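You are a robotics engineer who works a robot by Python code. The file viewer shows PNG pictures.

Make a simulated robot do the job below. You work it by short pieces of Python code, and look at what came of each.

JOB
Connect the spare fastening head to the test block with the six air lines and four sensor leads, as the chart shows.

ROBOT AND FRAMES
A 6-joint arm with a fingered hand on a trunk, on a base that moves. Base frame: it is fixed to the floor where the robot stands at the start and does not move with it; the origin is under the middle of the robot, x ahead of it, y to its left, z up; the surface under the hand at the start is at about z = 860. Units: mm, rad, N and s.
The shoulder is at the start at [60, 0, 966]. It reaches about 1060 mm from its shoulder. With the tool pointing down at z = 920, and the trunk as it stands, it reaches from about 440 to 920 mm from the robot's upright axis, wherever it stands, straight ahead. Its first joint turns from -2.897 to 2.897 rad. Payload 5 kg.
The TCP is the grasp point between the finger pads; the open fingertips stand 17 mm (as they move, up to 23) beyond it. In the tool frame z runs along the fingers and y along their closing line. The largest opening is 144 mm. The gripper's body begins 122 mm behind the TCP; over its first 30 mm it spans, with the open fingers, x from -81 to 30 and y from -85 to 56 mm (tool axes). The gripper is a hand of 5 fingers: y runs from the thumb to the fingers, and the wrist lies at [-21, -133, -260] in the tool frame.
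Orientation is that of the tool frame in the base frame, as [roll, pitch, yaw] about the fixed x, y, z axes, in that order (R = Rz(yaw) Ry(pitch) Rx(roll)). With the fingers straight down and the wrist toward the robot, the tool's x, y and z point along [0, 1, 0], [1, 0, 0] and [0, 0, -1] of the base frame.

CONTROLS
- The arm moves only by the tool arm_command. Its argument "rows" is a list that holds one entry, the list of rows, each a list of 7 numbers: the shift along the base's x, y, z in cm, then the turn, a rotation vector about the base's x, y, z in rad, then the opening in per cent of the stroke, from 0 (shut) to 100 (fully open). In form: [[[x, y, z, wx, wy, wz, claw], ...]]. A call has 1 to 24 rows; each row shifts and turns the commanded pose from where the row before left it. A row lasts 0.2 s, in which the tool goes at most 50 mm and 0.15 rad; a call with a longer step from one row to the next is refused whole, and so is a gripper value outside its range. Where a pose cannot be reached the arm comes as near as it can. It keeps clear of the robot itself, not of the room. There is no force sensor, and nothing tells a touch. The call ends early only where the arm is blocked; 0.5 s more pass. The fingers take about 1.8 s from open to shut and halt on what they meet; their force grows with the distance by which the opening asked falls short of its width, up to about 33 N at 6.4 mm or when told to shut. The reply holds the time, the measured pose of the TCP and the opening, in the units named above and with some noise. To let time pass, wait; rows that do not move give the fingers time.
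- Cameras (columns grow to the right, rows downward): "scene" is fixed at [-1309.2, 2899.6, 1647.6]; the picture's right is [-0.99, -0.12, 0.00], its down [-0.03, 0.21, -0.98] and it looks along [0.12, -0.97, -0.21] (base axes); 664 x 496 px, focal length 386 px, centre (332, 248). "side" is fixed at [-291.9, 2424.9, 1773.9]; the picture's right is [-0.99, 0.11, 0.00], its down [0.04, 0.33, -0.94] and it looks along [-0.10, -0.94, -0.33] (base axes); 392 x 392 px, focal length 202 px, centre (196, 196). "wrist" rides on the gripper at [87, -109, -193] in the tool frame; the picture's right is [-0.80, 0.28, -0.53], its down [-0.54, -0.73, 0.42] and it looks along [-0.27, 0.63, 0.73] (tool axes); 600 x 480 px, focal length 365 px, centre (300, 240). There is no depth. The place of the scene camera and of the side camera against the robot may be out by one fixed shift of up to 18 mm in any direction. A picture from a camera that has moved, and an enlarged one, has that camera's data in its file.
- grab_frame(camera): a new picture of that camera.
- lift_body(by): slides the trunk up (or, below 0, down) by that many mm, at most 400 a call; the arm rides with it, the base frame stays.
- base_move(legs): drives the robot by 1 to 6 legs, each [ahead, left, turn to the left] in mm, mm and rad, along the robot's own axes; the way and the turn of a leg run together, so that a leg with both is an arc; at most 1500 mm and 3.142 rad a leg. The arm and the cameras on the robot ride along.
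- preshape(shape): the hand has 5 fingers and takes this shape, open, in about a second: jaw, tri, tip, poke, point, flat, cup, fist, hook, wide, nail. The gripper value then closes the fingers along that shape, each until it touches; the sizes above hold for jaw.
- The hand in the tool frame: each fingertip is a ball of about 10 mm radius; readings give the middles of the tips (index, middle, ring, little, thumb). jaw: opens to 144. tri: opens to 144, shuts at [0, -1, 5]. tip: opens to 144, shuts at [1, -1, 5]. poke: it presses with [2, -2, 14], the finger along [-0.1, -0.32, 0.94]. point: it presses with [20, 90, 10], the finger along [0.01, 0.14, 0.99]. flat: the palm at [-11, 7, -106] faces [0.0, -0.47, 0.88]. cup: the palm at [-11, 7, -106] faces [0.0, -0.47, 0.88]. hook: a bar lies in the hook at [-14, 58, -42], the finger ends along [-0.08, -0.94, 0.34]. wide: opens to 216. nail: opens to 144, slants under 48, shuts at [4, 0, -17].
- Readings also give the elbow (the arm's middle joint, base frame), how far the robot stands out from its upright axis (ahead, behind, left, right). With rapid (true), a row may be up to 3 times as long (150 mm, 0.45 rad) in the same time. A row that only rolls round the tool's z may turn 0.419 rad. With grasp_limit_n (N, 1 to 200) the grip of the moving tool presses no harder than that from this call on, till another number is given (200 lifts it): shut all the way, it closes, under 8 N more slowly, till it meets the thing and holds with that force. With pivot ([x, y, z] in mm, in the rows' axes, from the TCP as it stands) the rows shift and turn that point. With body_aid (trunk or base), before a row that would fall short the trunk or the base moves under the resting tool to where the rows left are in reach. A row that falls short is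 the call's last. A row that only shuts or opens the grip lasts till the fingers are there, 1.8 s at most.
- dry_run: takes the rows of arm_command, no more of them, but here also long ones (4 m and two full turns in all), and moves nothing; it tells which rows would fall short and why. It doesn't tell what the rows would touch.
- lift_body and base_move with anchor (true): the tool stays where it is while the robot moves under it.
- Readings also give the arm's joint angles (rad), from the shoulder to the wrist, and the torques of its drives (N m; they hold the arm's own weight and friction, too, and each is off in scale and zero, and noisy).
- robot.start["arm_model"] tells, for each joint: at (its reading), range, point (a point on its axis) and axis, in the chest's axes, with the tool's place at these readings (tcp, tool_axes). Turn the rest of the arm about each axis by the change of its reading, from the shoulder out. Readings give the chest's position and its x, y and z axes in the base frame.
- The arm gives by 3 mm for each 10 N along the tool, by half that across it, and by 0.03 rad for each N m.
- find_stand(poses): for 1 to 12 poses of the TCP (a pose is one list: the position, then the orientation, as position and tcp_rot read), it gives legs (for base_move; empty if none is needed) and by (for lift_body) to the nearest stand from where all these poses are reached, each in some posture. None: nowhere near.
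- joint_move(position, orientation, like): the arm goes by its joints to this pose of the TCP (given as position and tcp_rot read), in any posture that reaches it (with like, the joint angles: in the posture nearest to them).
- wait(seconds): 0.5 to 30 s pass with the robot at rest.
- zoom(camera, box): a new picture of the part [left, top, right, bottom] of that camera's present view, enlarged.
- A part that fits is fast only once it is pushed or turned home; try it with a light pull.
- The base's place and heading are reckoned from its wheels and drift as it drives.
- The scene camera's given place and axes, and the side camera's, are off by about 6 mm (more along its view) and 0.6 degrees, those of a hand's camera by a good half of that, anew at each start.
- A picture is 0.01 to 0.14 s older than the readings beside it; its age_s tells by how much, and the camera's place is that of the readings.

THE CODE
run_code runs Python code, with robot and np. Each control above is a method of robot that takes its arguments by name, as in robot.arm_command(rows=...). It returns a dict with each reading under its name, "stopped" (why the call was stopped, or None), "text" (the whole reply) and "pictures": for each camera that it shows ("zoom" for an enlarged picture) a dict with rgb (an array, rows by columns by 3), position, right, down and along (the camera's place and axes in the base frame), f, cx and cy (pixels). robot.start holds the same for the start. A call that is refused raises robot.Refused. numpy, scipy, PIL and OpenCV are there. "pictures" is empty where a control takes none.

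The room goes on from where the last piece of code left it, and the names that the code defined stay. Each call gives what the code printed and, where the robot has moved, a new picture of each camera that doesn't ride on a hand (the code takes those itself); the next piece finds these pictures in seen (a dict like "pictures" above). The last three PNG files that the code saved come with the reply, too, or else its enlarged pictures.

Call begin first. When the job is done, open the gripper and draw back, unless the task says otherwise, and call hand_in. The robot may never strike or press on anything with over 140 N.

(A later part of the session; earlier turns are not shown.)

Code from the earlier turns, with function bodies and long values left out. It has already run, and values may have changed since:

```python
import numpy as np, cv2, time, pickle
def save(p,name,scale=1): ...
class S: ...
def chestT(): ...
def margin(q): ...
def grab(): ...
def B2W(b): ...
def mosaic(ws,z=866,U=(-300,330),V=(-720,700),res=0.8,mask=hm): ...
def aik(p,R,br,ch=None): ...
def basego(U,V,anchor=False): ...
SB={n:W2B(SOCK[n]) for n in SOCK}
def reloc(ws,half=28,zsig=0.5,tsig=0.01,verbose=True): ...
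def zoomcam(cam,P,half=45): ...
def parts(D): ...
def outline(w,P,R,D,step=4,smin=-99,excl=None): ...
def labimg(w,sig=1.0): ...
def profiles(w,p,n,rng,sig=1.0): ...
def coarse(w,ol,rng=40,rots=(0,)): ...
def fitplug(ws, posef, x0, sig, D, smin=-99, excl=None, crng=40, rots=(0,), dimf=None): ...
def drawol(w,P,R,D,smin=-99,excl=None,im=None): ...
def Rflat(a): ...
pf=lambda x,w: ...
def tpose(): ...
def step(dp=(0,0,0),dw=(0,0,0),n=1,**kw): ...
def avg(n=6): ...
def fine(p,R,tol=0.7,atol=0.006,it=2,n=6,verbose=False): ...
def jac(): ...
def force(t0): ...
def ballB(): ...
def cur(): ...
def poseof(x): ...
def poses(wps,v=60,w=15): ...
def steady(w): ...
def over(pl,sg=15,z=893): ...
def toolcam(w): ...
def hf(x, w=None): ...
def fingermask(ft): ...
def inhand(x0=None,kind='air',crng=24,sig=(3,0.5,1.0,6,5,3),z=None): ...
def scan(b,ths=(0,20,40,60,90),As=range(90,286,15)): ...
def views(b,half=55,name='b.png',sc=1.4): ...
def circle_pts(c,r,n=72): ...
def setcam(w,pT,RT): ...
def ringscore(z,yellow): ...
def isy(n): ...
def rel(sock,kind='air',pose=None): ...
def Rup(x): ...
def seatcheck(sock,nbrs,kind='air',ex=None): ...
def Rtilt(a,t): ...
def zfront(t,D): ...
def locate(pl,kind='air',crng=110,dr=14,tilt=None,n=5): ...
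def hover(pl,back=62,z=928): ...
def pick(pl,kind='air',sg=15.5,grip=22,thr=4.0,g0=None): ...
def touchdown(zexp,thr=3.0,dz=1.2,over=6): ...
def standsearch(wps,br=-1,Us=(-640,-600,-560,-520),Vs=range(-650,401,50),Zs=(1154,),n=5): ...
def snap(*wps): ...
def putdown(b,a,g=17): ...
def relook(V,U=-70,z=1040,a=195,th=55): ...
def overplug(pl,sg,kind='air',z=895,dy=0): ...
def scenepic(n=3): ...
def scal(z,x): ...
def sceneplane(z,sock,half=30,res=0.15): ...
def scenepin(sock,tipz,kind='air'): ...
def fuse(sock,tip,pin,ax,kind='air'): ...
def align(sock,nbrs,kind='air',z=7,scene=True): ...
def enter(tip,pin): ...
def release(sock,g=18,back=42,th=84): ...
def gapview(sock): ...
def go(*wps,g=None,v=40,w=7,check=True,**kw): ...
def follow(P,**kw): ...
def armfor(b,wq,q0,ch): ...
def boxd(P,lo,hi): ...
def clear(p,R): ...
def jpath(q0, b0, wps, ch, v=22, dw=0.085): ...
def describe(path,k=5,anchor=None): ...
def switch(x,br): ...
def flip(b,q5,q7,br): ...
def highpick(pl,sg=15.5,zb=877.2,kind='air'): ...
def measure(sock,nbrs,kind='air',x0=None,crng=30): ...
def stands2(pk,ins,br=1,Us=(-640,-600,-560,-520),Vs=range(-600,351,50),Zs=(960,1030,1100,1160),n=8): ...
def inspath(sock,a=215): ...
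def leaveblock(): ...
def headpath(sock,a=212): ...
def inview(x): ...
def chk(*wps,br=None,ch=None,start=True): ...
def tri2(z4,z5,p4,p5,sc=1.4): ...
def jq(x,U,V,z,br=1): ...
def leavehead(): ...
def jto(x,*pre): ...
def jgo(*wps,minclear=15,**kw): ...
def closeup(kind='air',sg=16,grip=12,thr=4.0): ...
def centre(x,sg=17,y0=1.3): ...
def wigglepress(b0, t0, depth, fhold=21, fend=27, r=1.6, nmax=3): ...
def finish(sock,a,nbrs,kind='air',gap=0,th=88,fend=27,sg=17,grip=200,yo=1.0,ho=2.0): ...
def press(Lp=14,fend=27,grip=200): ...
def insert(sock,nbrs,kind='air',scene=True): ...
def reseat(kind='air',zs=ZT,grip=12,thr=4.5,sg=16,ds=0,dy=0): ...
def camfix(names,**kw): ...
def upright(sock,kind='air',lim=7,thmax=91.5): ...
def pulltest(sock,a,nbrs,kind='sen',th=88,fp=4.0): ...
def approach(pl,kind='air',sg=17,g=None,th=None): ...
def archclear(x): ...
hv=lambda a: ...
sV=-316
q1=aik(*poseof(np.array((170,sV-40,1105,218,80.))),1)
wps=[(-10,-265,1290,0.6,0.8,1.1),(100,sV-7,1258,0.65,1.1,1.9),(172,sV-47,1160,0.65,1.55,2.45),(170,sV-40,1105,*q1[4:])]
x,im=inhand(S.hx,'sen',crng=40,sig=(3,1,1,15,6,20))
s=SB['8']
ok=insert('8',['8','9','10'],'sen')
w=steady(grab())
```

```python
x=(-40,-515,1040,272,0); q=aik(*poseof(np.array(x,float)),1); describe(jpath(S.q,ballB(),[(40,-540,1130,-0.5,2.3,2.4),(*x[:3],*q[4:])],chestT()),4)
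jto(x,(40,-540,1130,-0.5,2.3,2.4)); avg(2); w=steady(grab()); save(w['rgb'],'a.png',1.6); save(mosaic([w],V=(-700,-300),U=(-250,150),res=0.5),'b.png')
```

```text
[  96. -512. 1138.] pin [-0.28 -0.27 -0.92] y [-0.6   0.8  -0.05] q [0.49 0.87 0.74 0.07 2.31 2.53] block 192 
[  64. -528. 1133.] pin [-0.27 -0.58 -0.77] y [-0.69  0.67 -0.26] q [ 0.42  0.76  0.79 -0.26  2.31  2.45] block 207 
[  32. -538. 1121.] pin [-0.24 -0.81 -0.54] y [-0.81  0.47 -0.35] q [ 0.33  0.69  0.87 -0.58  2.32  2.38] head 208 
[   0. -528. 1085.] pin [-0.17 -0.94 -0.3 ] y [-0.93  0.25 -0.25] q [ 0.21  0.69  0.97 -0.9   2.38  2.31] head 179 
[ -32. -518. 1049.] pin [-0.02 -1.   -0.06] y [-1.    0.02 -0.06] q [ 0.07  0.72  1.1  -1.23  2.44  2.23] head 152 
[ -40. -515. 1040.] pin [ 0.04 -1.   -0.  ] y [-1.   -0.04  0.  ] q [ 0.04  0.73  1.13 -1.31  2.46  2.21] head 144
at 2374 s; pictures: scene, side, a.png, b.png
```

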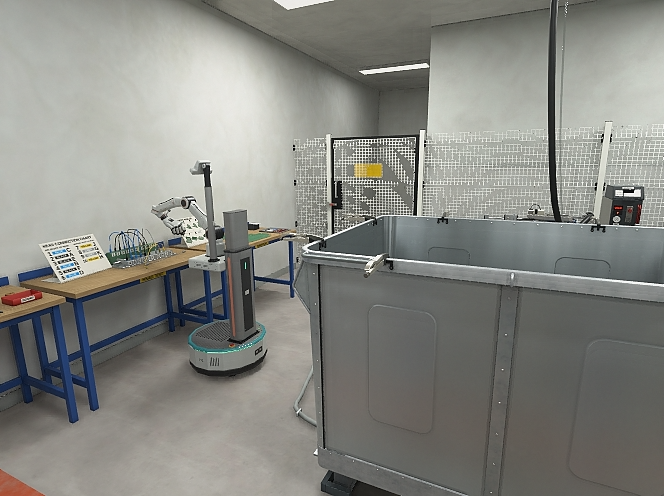

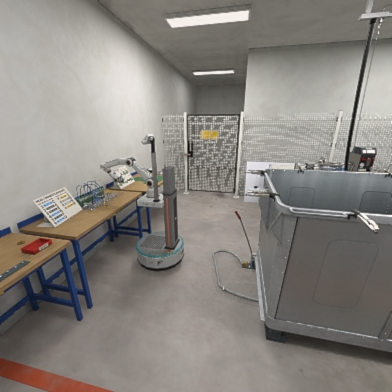

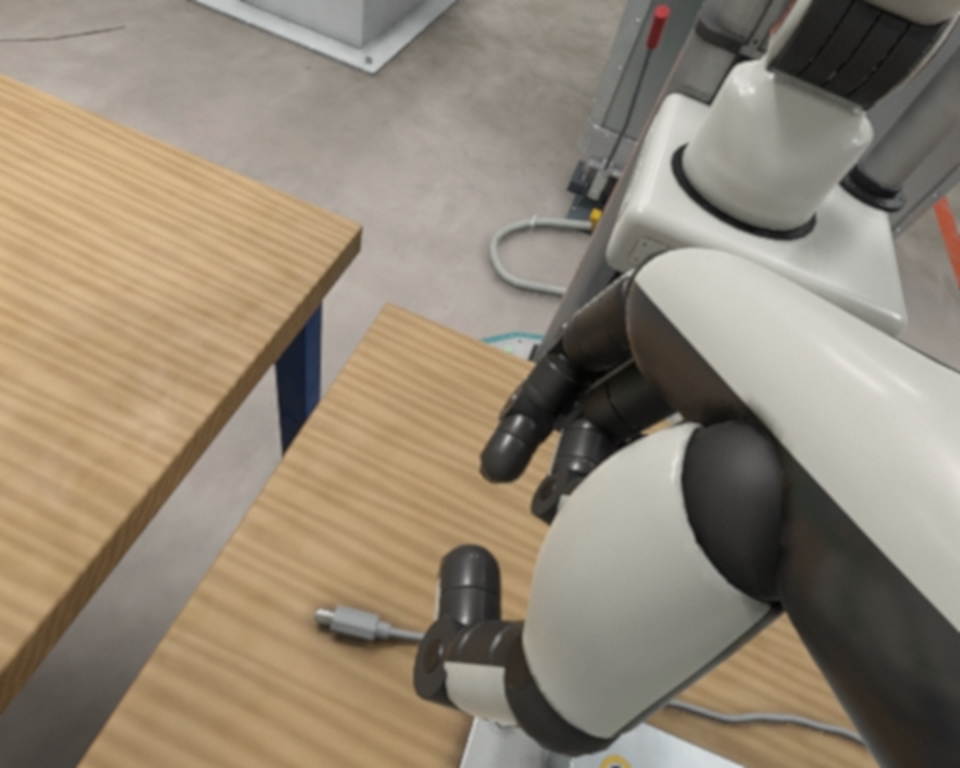

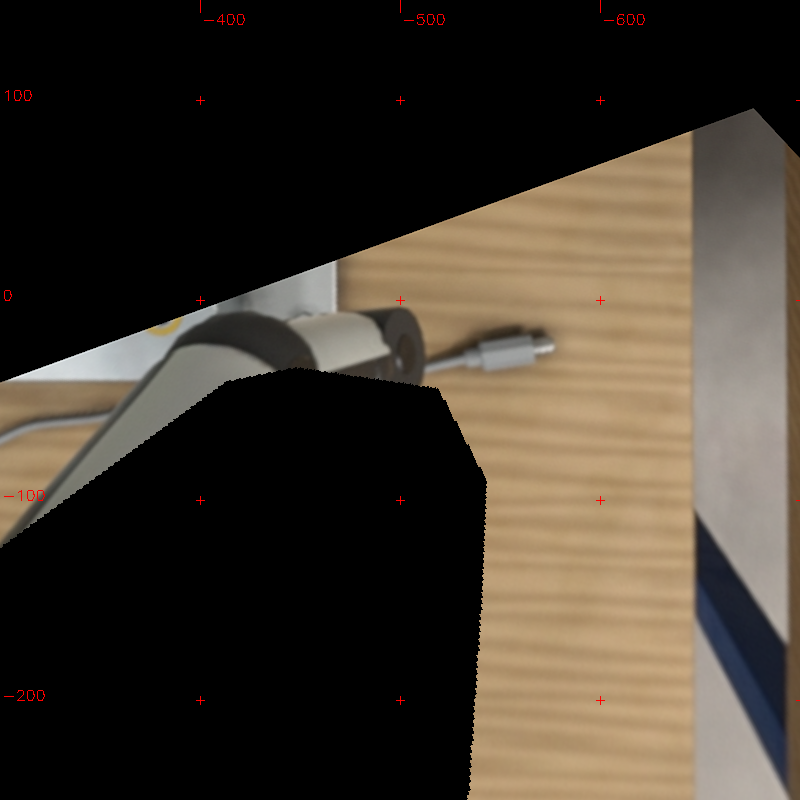

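```python
pl=np.array([-23.5,-566,868,278.,0]); h=hover(pl,52,935); print({k:round(v) for k,v in clear(*poseof(np.array(h,float))).items()}); chk(h,(-26,-550,872,278,-3))
go(h,v=25); pl,im0,w=locate(pl,'sen',tilt=0); save(np.hstack([im0,w['rgb']]),'a.png')
```

```text
{'chart': 449, 'block': 140, 'head': 61, 'table': 63, 'wall': 189}
margin 0.4 clear 0
   (np.float64(-30.737001249923402), np.float64(-514.5060604254384), 935, np.float64(278.0), 0) [ 0.02  0.83  1.24 -1.1   2.09  2.45]
   (-26, -550, 872, 278, -3) [ 0.06  0.94  1.22 -1.08  1.94  2.57]
plug [ -22.921 -565.067  867.8    279.235    0.078] med 0.16 [np.float64(0.97)]
at 2377 s; pictures: scene, side, a.png
```

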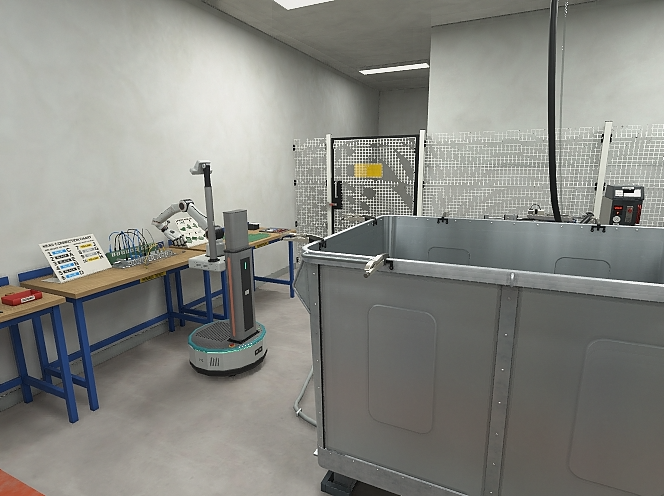

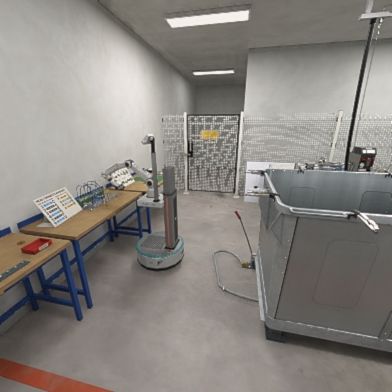

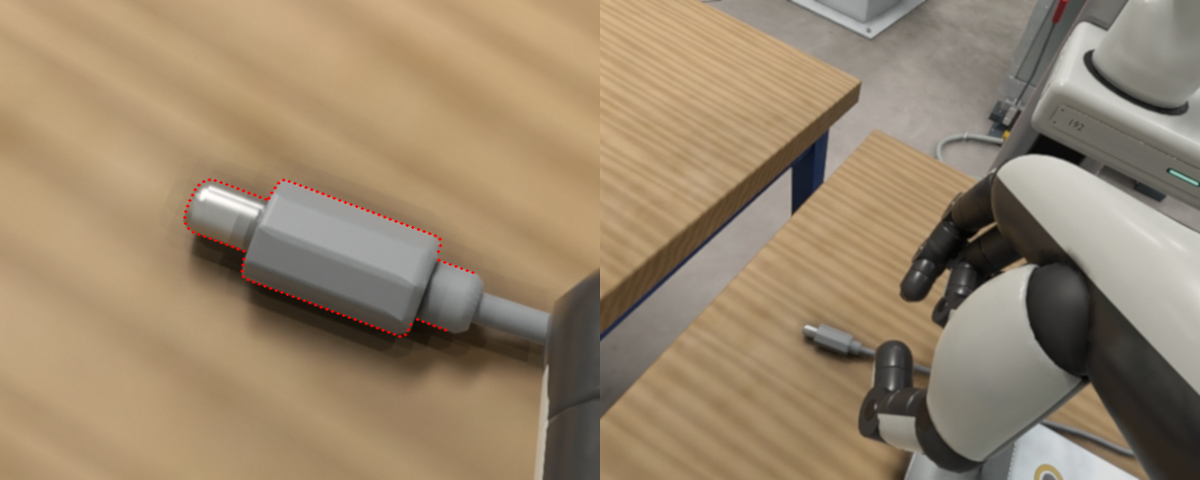

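```python
x,im=approach(pl,'sen',sg=15.5,th=-3); save(im,'a.png')
if abs(x[0]-15.5)<5 and abs(x[1]-1.5)<4:
    centre(x,15.5); im=closeup('sen',sg=15.5); w=grab(); save(np.hstack([im,w['rgb']]),'b.png'); print(cur())
```

```text
over [0.767 1.331 0.07 ]
inhand [ 12.653   1.598 -18.239   1.708   0.678   3.433] med 0.18 [np.float64(0.84)] ymid 0.5 w 22.9 tip px [132.743 371.941]
touch  [873.5 873.6 F0.0] [872.1 871.7 F-0.4] [870.7 871.7 F5.4]
grip 10.6 8.9
inhand [15.051  2.973 -6.31   0.093  6.284  2.087] med 0.36 [np.float64(0.82)] ymid 1.6 w 8.2 tip px [120.871 334.444]
[ -26.413 -549.15   901.21   279.276   -2.918]
at 2395 s; pictures: scene, side, a.png, b.png
```

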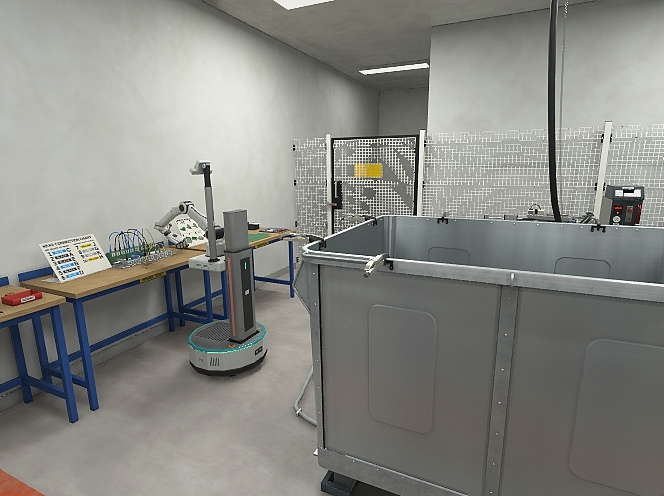

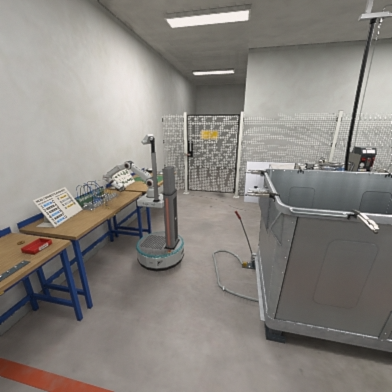

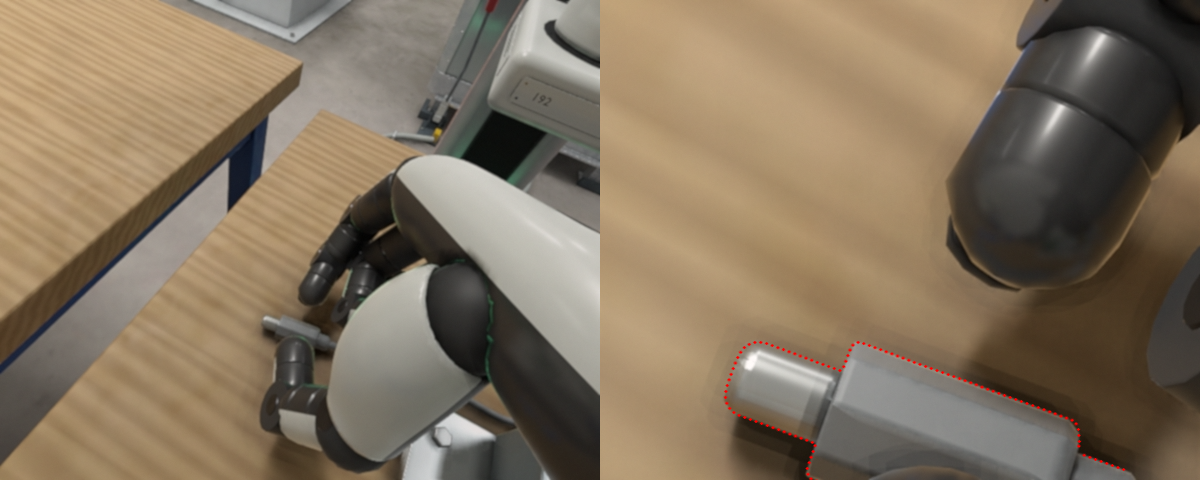

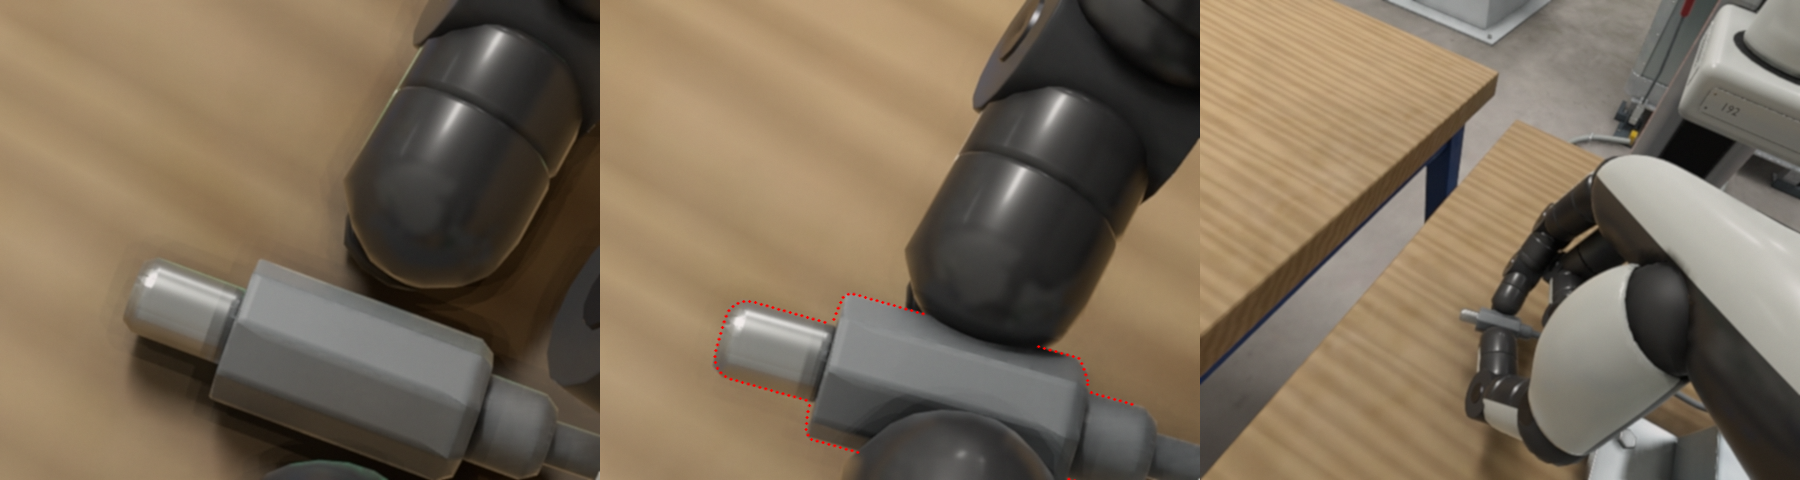

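```python
chk((-70,-560,930,272,-4),(-150,-565,980,262,-10))
go((-70,-560,930,272,-4),(-150,-565,980,262,-10),v=18); avg(2); z4,z5=views((-100,-300,930),half=45)
for bu,bv in [(-709,-256),(-715,-290)]:
    print(bu,bv,[jq(x,bu,bv,1104) for x in [(-150,-565,980,262,-10),(0,-400,930,213,90),(-15,-400,995,212,85)]])
```

```text
margin 0.26 clear 58
   (-70, -560, 930, 272, -4) [ 0.09  0.77  1.37 -1.09  2.01  2.59]
   (-150, -565, 980, 262, -10) [ 0.12  0.58  1.6  -1.1   2.06  2.75]
-709 -256 [(array([ 0.28,  0.83,  1.17, -1.3 ,  2.22,  2.45]), np.float64(0.55)), (array([0.61, 0.98, 1.29, 0.53, 1.96, 1.97]), np.float64(0.9)), (array([0.61, 0.81, 1.37, 0.49, 1.95, 2.12]), np.float64(0.88))]
-715 -290 [(array([ 0.23,  0.82,  1.18, -1.29,  2.25,  2.48]), np.float64(0.52)), (array([0.56, 0.94, 1.35, 0.6 , 1.9 , 1.99]), np.float64(0.97)), (array([0.56, 0.77, 1.43, 0.55, 1.88, 2.14]), np.float64(0.86))]
at 2398 s; pictures: scene, side, b.png
```

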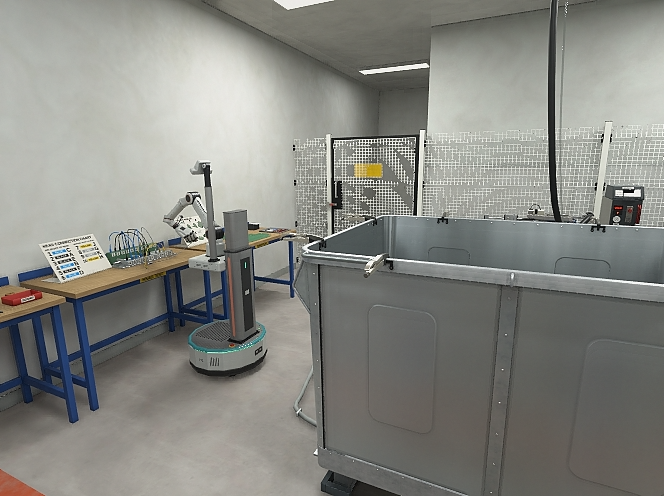

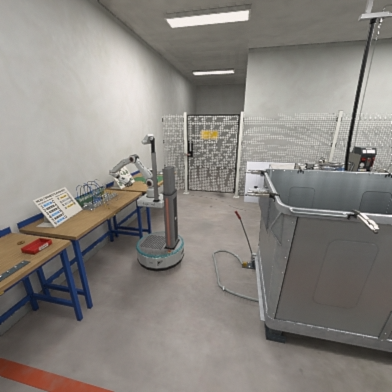

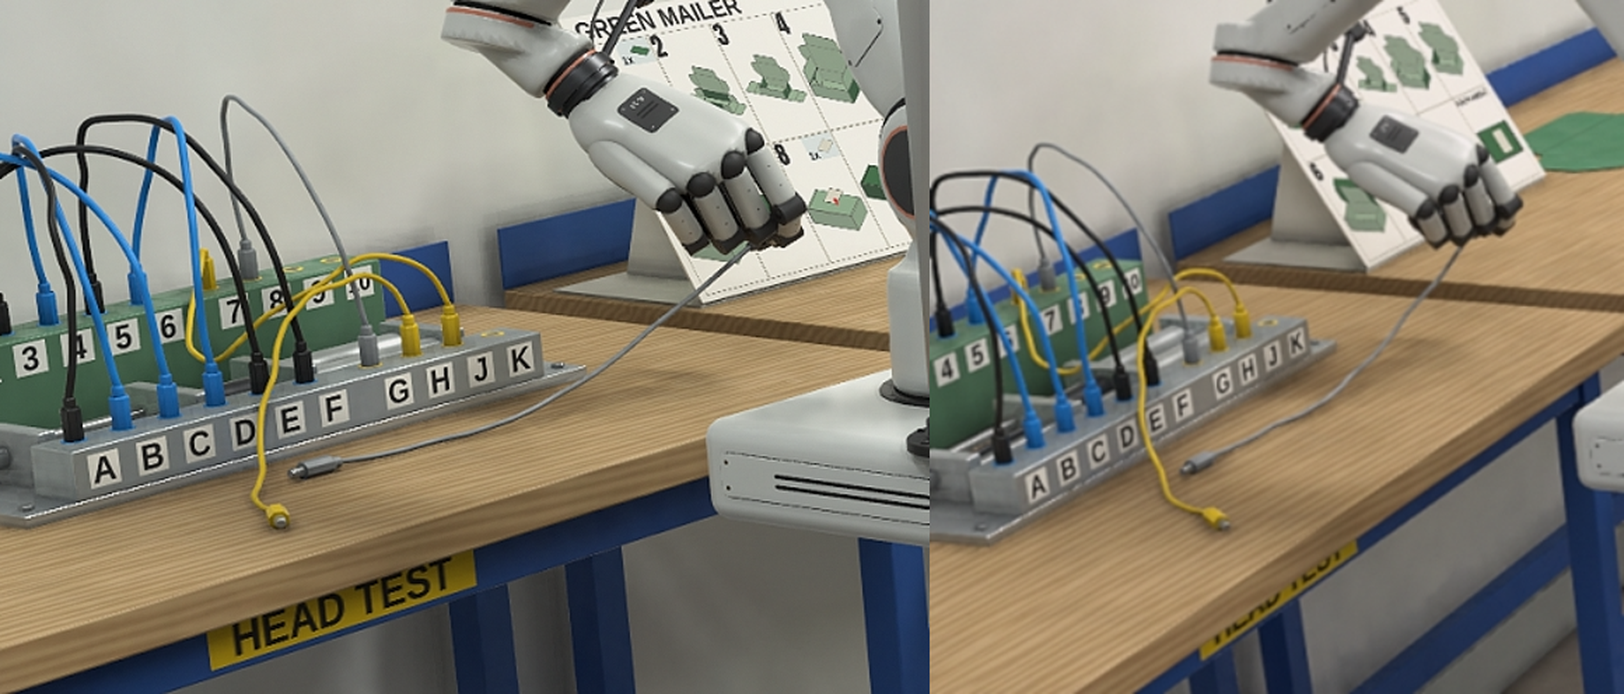

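```python
basego(-715,-270,anchor=True); avg(2); print(cur(),S.q)
b=np.array([-195,-130.])
wps=[(-190,-470,1070,-0.97,1.45,2.6),(-165,-330,1240,-0.85,0.85,2.25),(-155,-210,1385,-0.3,0.6,1.3),(-175,-160,1410,0.5,0.7,0.3),(*b,1390,0.8,0.65,0.12)]
p=jpath(S.q,ballB(),wps,chestT()); describe(p,5); print(min(q[1] for q,_,_ in p), min(margin(q) for q,_,_ in p))
```

```text
base (array([-711.909, -268.822]), np.float64(-0.017916294458073467))
[-148.107 -565.373  980.554  261.874   -9.851] [ 0.243  0.838  0.     1.159 -1.295  2.238  2.463]
[-152. -556.  989.] pin [-0.07 -0.98  0.16] y [-1.    0.07 -0.01] q [ 0.22  0.77  1.25 -1.26  2.16  2.48] table 117 
[-173. -508. 1034.] pin [ 0.24 -0.97  0.11] y [-0.96 -0.25 -0.15] q [ 0.14  0.39  1.67 -1.1   1.77  2.55] table 160 
[-188. -457. 1085.] pin [ 0.49 -0.86  0.15] y [-0.78 -0.5  -0.38] q [ 0.08  0.01  2.   -0.96  1.4   2.57] table 200 
[-176. -394. 1163.] pin [ 0.75 -0.58  0.32] y [-0.41 -0.78 -0.47] q [-0.   -0.29  2.16 -0.9   1.12  2.41] table 262 
[-165. -330. 1240.] pin [ 0.82 -0.23  0.53] y [ 0.01 -0.91 -0.41] q [-0.06 -0.5   2.25 -0.85  0.85  2.25] table 321 
[-161. -280. 1300.] pin [0.81 0.06 0.59] y [ 0.29 -0.9  -0.32] q [-0.06 -0.56  2.19 -0.62  0.75  1.85] table 380 
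[-157. -230. 1361.] pin [0.69 0.35 0.64] y [ 0.55 -0.82 -0.15] q [-0.08 -0.58  2.11 -0.39  0.64  1.46] head 430 
[-160. -197. 1391.] pin [0.57 0.51 0.64] y [ 0.7  -0.71 -0.05] q [-0.06 -0.57  2.06 -0.1   0.62  1.05] head 457 
[-168. -177. 1402.] pin [0.47 0.61 0.64] y [ 0.8  -0.6  -0.02] q [ 0.   -0.57  2.04  0.23  0.67  0.63] wall 459 
[-180. -152. 1405.] pin [0.34 0.65 0.68] y [ 0.88 -0.48  0.03] q [ 0.05 -0.58  2.08  0.57  0.69  0.26] wall 464 
[-195. -130. 1390.] pin [0.29 0.6  0.74] y [ 0.9  -0.44  0.  ] q [ 0.03 -0.62  2.19  0.8   0.65  0.12] head 448 
-0.6198029927026139 0.3186009062541437
at 2402 s; pictures: scene, side
```

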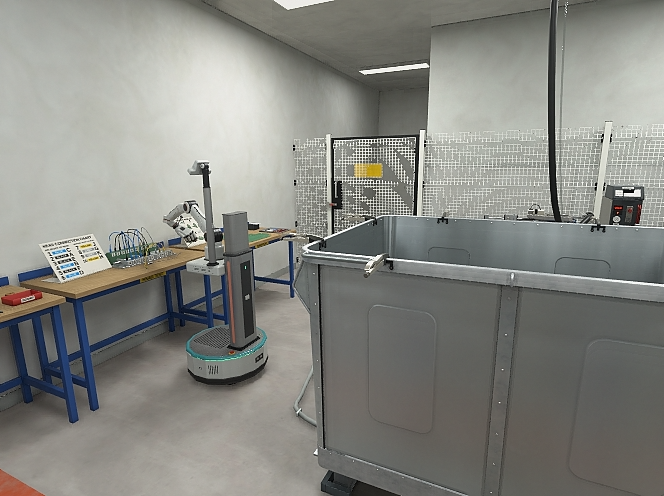

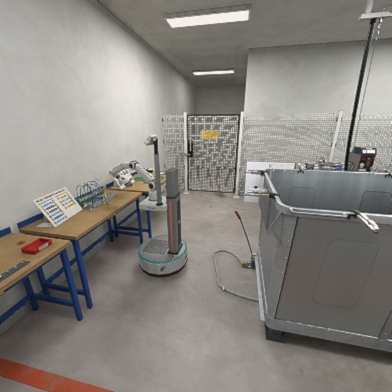

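```python
print([jq(x,-745,-270,1104) for x in [(-150,-565,980,262,-10),(0,-400,930,213,90),(-15,-400,995,212,85)]])
basego(-745,-270,anchor=True); avg(2)
p=jpath(S.q,ballB(),wps,chestT()); print(min(q[1] for q,_,_ in p), min(margin(q) for q,_,_ in p))
jgo(*wps); robot.wait(seconds=4); z4,z5=views((-150,-180,1120),half=70)
```

```text
[(array([ 0.24,  0.94,  0.97, -1.39,  2.37,  2.34]), np.float64(0.49)), (array([0.56, 1.04, 1.17, 0.57, 1.94, 2.05]), np.float64(0.92)), (array([0.56, 0.87, 1.25, 0.53, 1.93, 2.19]), np.float64(0.81))]
base (array([-747.988, -268.334]), np.float64(-0.013916294458073464))
-0.5153536878161397 0.40196999999999994
at 2421 s; pictures: scene, side, b.png
```

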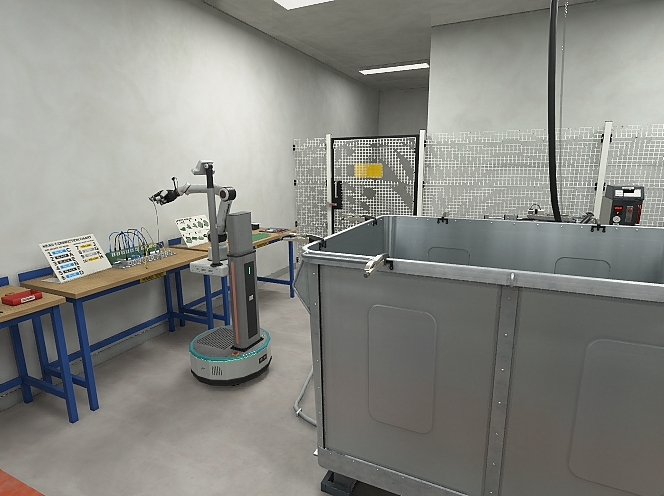

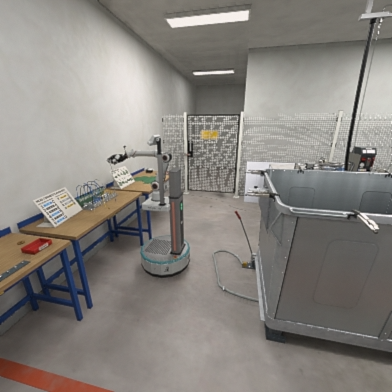

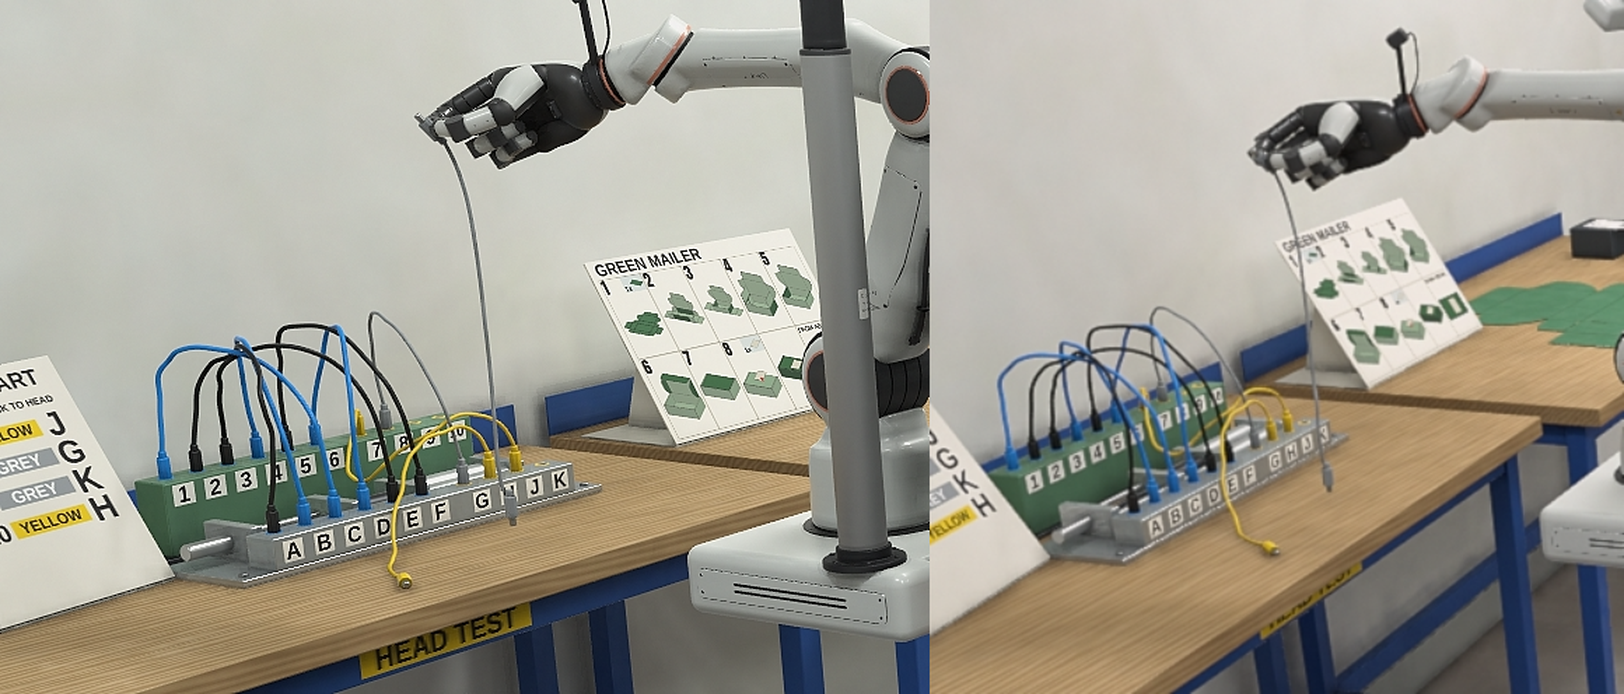

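```python
print(tri2(z4,z5,(513,525),(1329,492)), 'hand',tri2(z4,z5,(432,126),(1265,157)),ballB())
ims=[]
for k in range(4):
    ims.append(zoomcam('scene',B2W((-210,-180,920)),16)['rgb'][::2,::2]); robot.wait(seconds=0.5)
save(np.hstack(ims),'a.png')
```

```text
[-189.827 -193.332  895.891] hand [-220.642 -108.174 1396.714] [-195.847 -130.31  1387.74 ]
at 2426 s; pictures: scene, side, a.png
```

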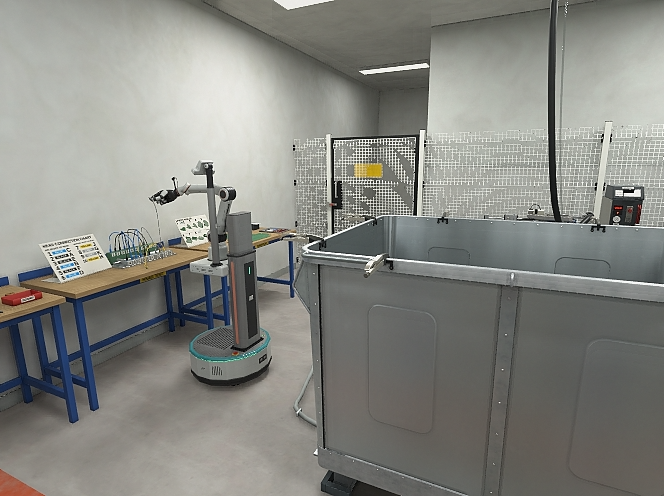

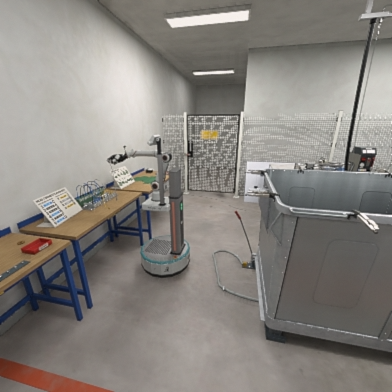

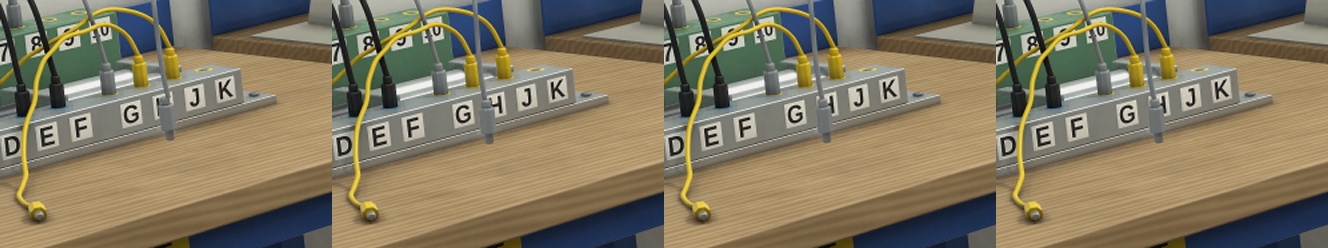

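```python
robot.wait(seconds=3); sV=-400
q1=aik(*poseof(np.array((-15,sV,995,212,85.))),1)
w1=[(*b,1353,0.8,0.65,0.1),(*(b+[20,-25]),1335,0.8,0.65,0.1),(*(b+[45,-55]),1303,0.8,0.63,0.2),(*(b+[70,-95]),1255,0.75,0.65,0.55)]
w2=[(-100,sV+123,1195,0.7,0.78,1.05),(-65,sV+68,1130,0.65,1.1,1.6),(-35,sV+10,1045,0.7,1.45,2.05),(-15,sV-5,995,*q1[4:])]
describe(jpath(S.q,ballB(),w1+w2,chestT()),4)
jgo(*w1); z4,z5=views((-120,-250,1040),half=55)
```

```text
[-195. -130. 1370.] pin [0.32 0.61 0.72] y [ 0.9  -0.43 -0.04] q [ 0.03 -0.5   2.13  0.81  0.65  0.1 ] head 431 
[-167. -165. 1324.] pin [0.44 0.57 0.7 ] y [ 0.86 -0.5  -0.14] q [ 0.09 -0.42  2.14  0.8   0.64  0.13] head 380 
[-140. -201. 1284.] pin [0.62 0.38 0.69] y [ 0.74 -0.58 -0.35] q [ 0.14 -0.33  2.14  0.78  0.64  0.34] head 332 
[-121. -234. 1245.] pin [0.78 0.09 0.62] y [ 0.55 -0.58 -0.6 ] q [ 0.19 -0.25  2.13  0.74  0.67  0.63] head 290 
[-104. -268. 1205.] pin [ 0.88 -0.25  0.42] y [ 0.28 -0.45 -0.85] q [ 0.25 -0.15  2.1   0.71  0.76  0.97] head 249 
[ -85. -301. 1167.] pin [ 0.85 -0.52  0.08] y [-0.01 -0.17 -0.99] q [ 0.31 -0.02  2.02  0.68  0.92  1.29] head 206 
[ -65. -332. 1130.] pin [ 0.69 -0.65 -0.32] y [-0.26  0.19 -0.95] q [0.37 0.14 1.9  0.65 1.1  1.6 ] head 174 
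[ -45. -371. 1073.] pin [ 0.37 -0.55 -0.75] y [-0.41  0.63 -0.66] q [0.46 0.37 1.75 0.68 1.33 1.9 ] head 130 
[ -28. -395. 1028.] pin [ 0.11 -0.29 -0.95] y [-0.46  0.83 -0.3 ] q [0.52 0.62 1.53 0.64 1.61 2.1 ] head 97 
[ -15. -405.  995.] pin [-0.07 -0.05 -1.  ] y [-0.52  0.85 -0.  ] q [0.55 0.88 1.24 0.53 1.93 2.2 ] head 70 
[ -15. -405.  995.] pin [-0.07 -0.05 -1.  ] y [-0.52  0.85 -0.  ] q [0.55 0.88 1.24 0.53 1.93 2.2 ] head 70
at 2432 s; pictures: scene, side, b.png
```

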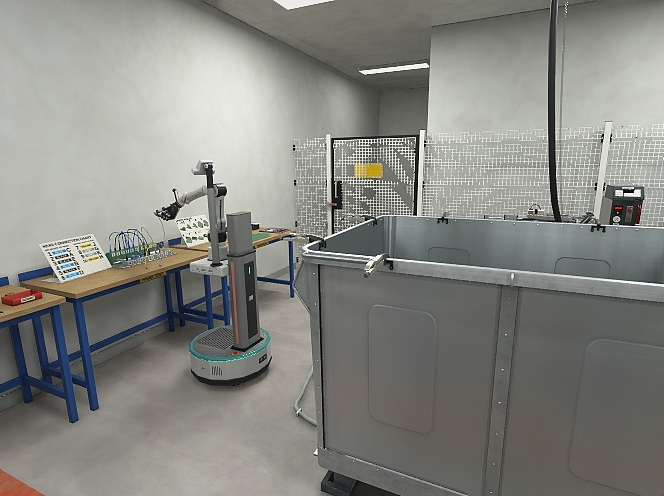

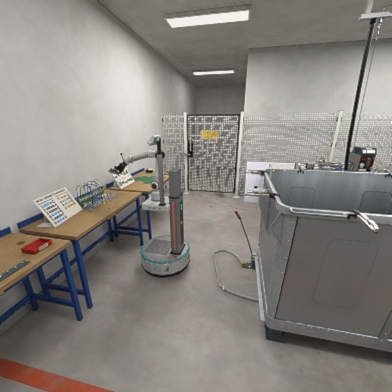

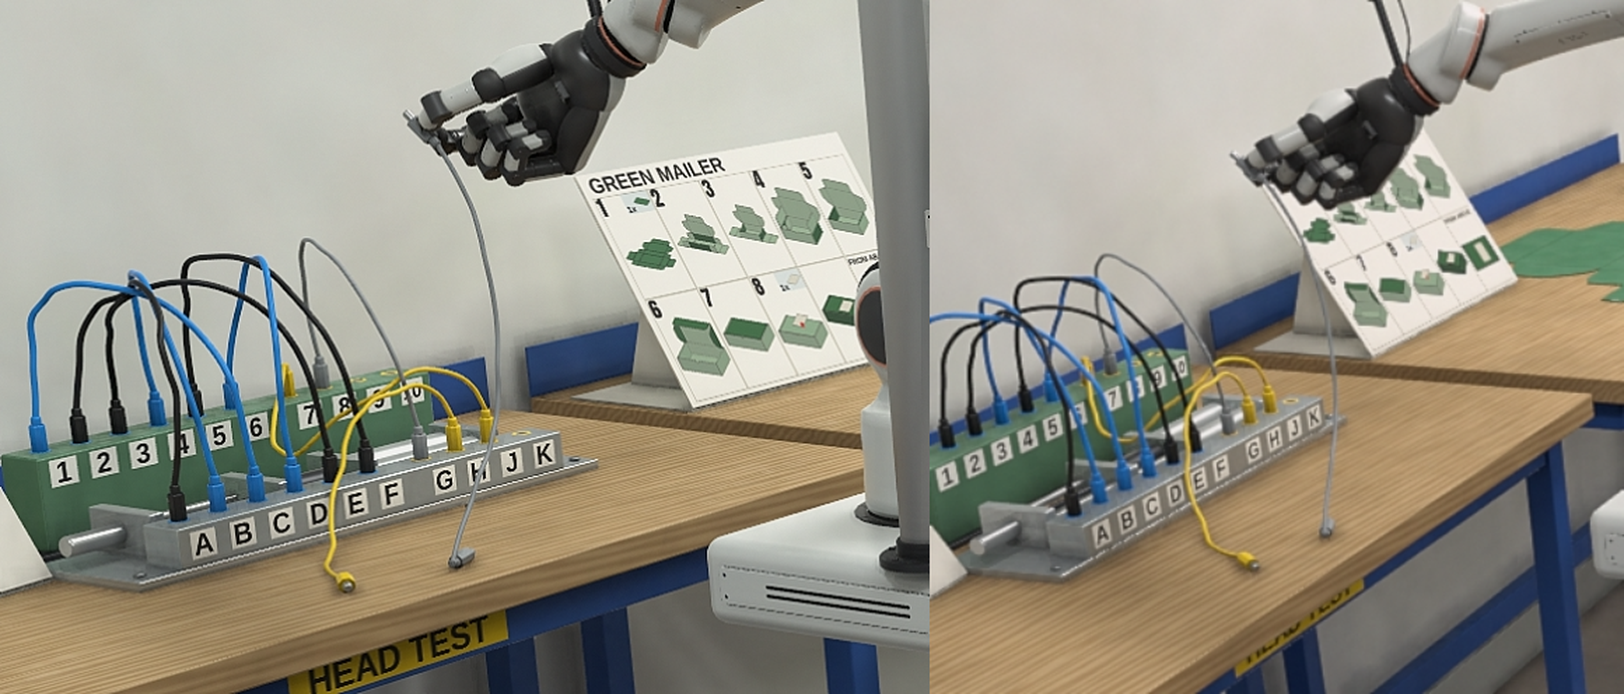

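```python
up=[(-160,-170,1330,0.8,0.65,0.15),(-185,-135,1375,0.8,0.65,0.1)]
def fineway(a,b,d=8):
    a=np.array(a,float); b=np.array(b,float); n=int(np.ceil(np.linalg.norm(b[:3]-a[:3])/d)); return [tuple(a+(b-a)*(i+1)/n) for i in range(n)]
A=(-218,-80,1372,0.8,0.65,0.1)
wp=[(-150,-185,1303,0.8,0.63,0.2)]+fineway((-150,-185,1303,0.8,0.63,0.2),up[1],12)+fineway(up[1],A,7)
p=jpath(S.q,ballB(),wp,chestT()); print(min(q[1] for q,_,_ in p))
jgo(*wp); robot.wait(seconds=6); z4,z5=views((-190,-130,900),half=22)
```

```text
-0.5200520227572847
at 2443 s; pictures: scene, side, b.png
```

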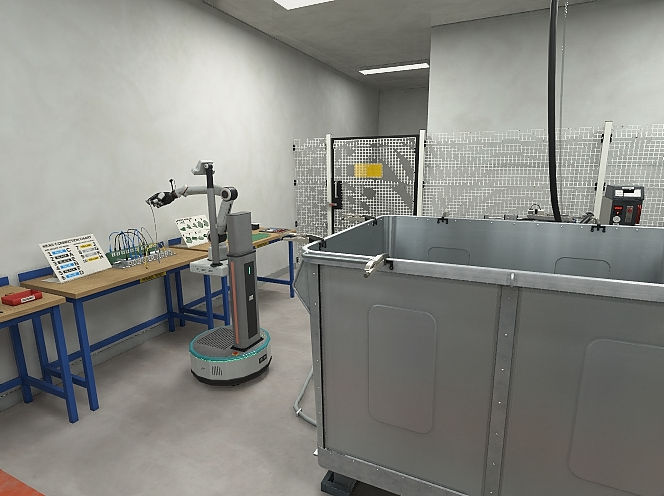

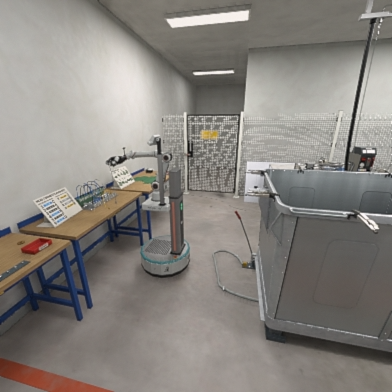

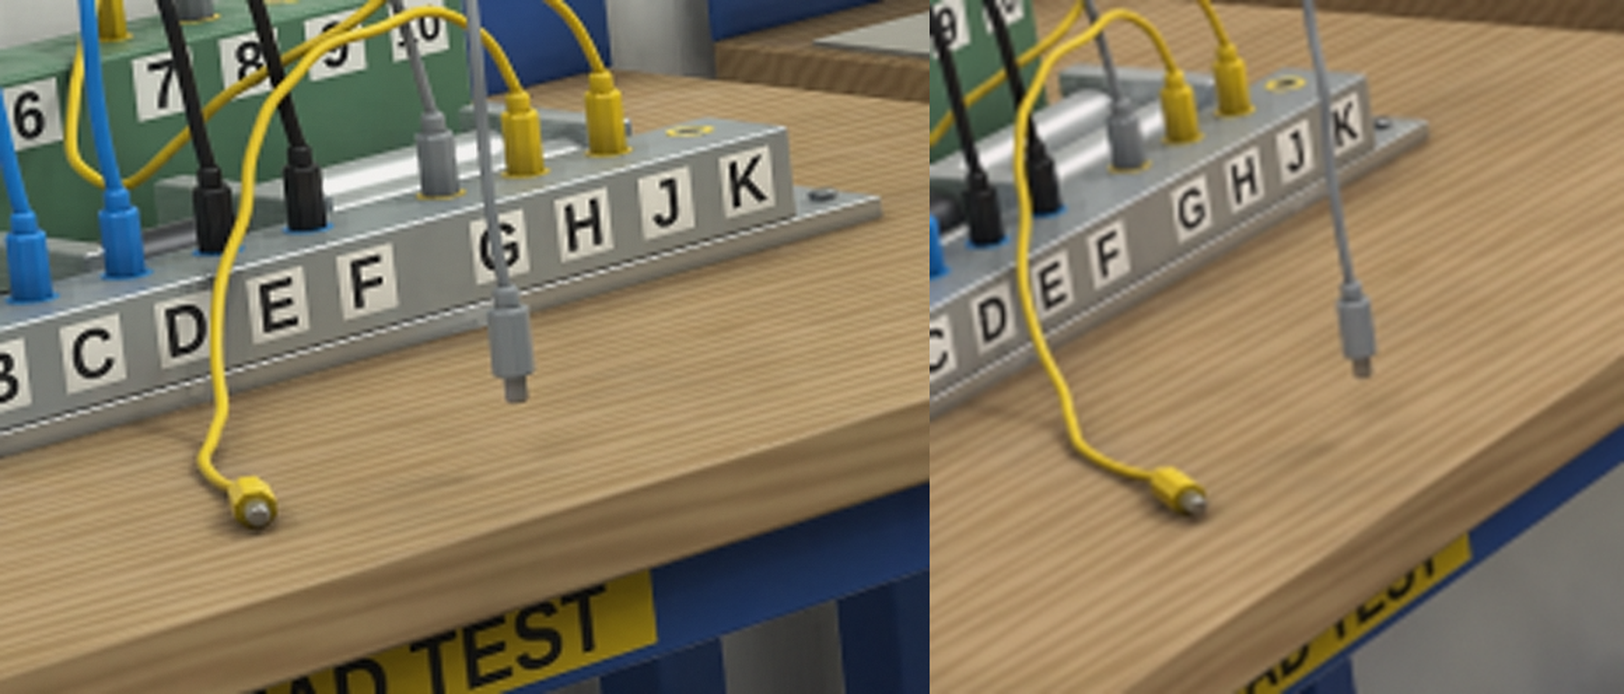

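```python
T=tri2(z4,z5,(516,402),(1362,377)); print('tip',T,'ref H plug tip',tri2(z4,z5,(257,513),(1197,505)),'ref K',tri2(z4,z5,(688,130),(1284,83)),ballB())
```

```text
tip [-232.354 -117.9    890.726] ref H plug tip [-217.197  -12.864  872.11 ] ref K [ -19.828 -401.463  919.087] [-217.118  -80.594 1371.366]
at 2443 s; pictures: none, as the robot has not moved
```

```python
A0=(-218,-80,1372,0.8,0.65,0.1); A1=(-224,-58,1358,0.8,0.65,0.1); A2=(-140,-165,1326,0.8,0.65,0.1); A3=(-122,-205,1290,0.8,0.64,0.25)
jgo(*fineway(A0,A1,3)); robot.wait(seconds=3)
jgo(*(fineway(A1,A2,7)+fineway(A2,A3,10))); z4,z5=views((-170,-160,900),half=22)
```

```text
at 2455 s; pictures: scene, side, b.png
```

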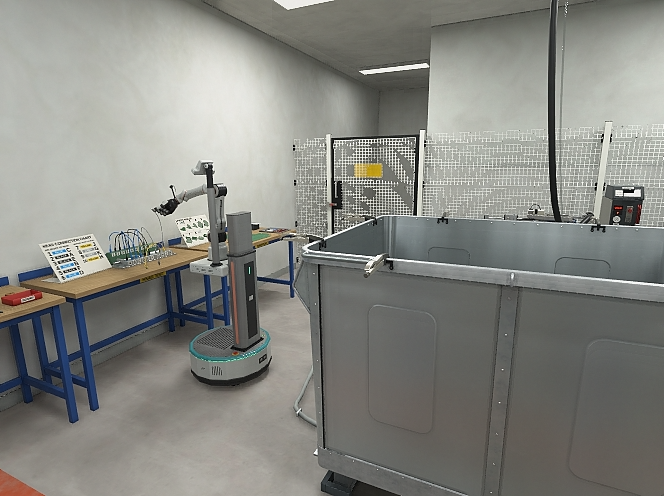

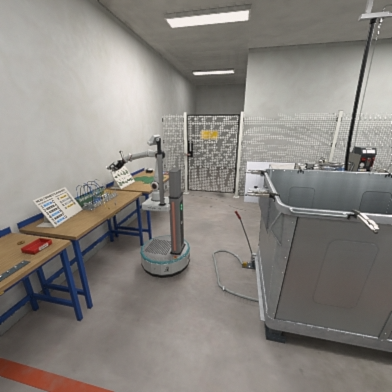

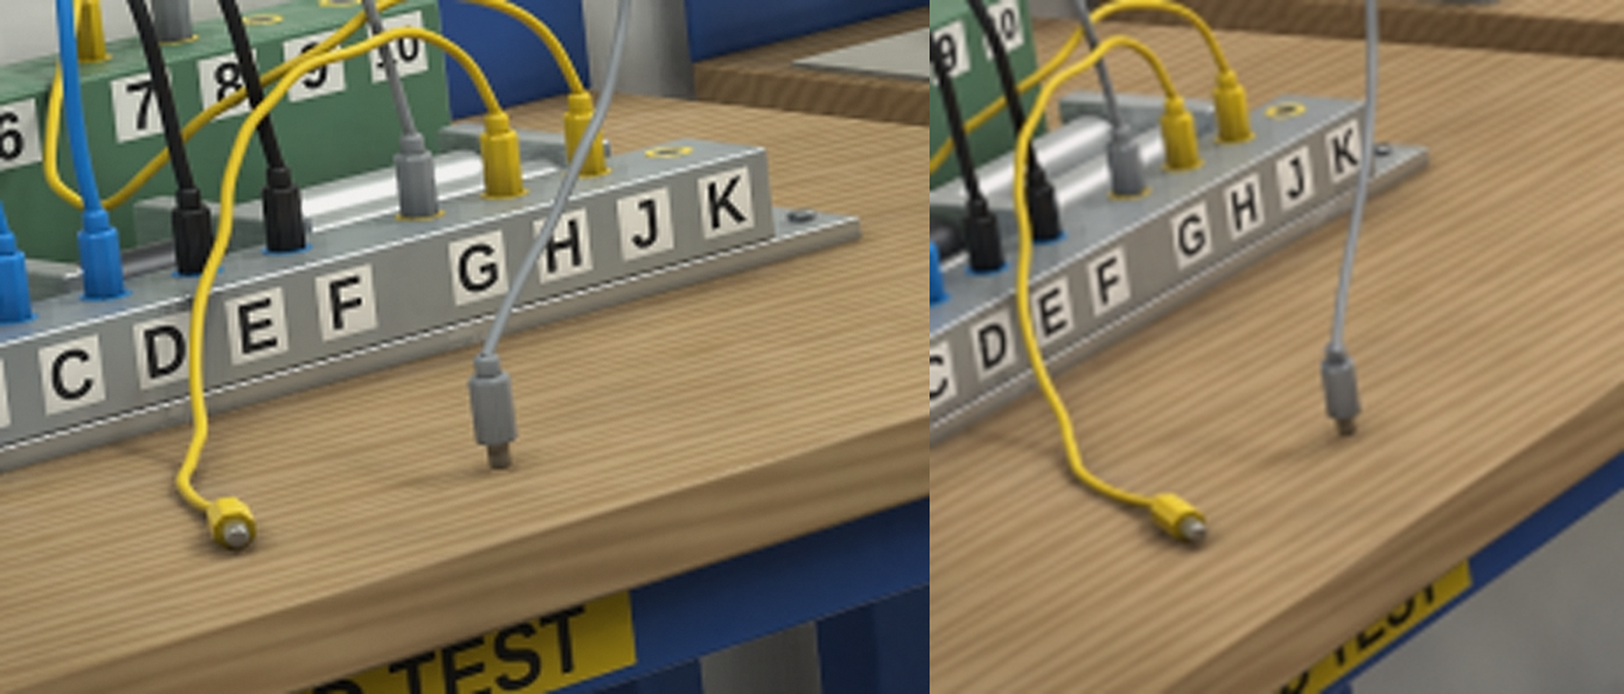

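```python
w2=[(-112,-240,1250,0.75,0.67,0.6),(-98,sV+118,1195,0.7,0.78,1.05),(-65,sV+60,1130,0.65,1.1,1.6),(-35,sV+5,1045,0.7,1.45,2.05),(-15,sV-5,995,*q1[4:])]
jgo(*w2); avg(3); w=steady(grab()); reloc([w]); x,im=inhand(S.hx,'sen',crng=40,sig=(3,1,1,15,6,20)); save(np.hstack([im,w['rgb']]),'a.png'); z4,z5=views((-100,-280,950),half=40)
```

```text
reloc: too few rings 1
inhand [16.498  2.39  -7.062 -2.895  0.391 12.219] med 0.37 [np.float64(0.78)] ymid 2.3 w 5.1 tip px [112.942 315.587]
at 2464 s; pictures: scene, side, a.png, b.png
```

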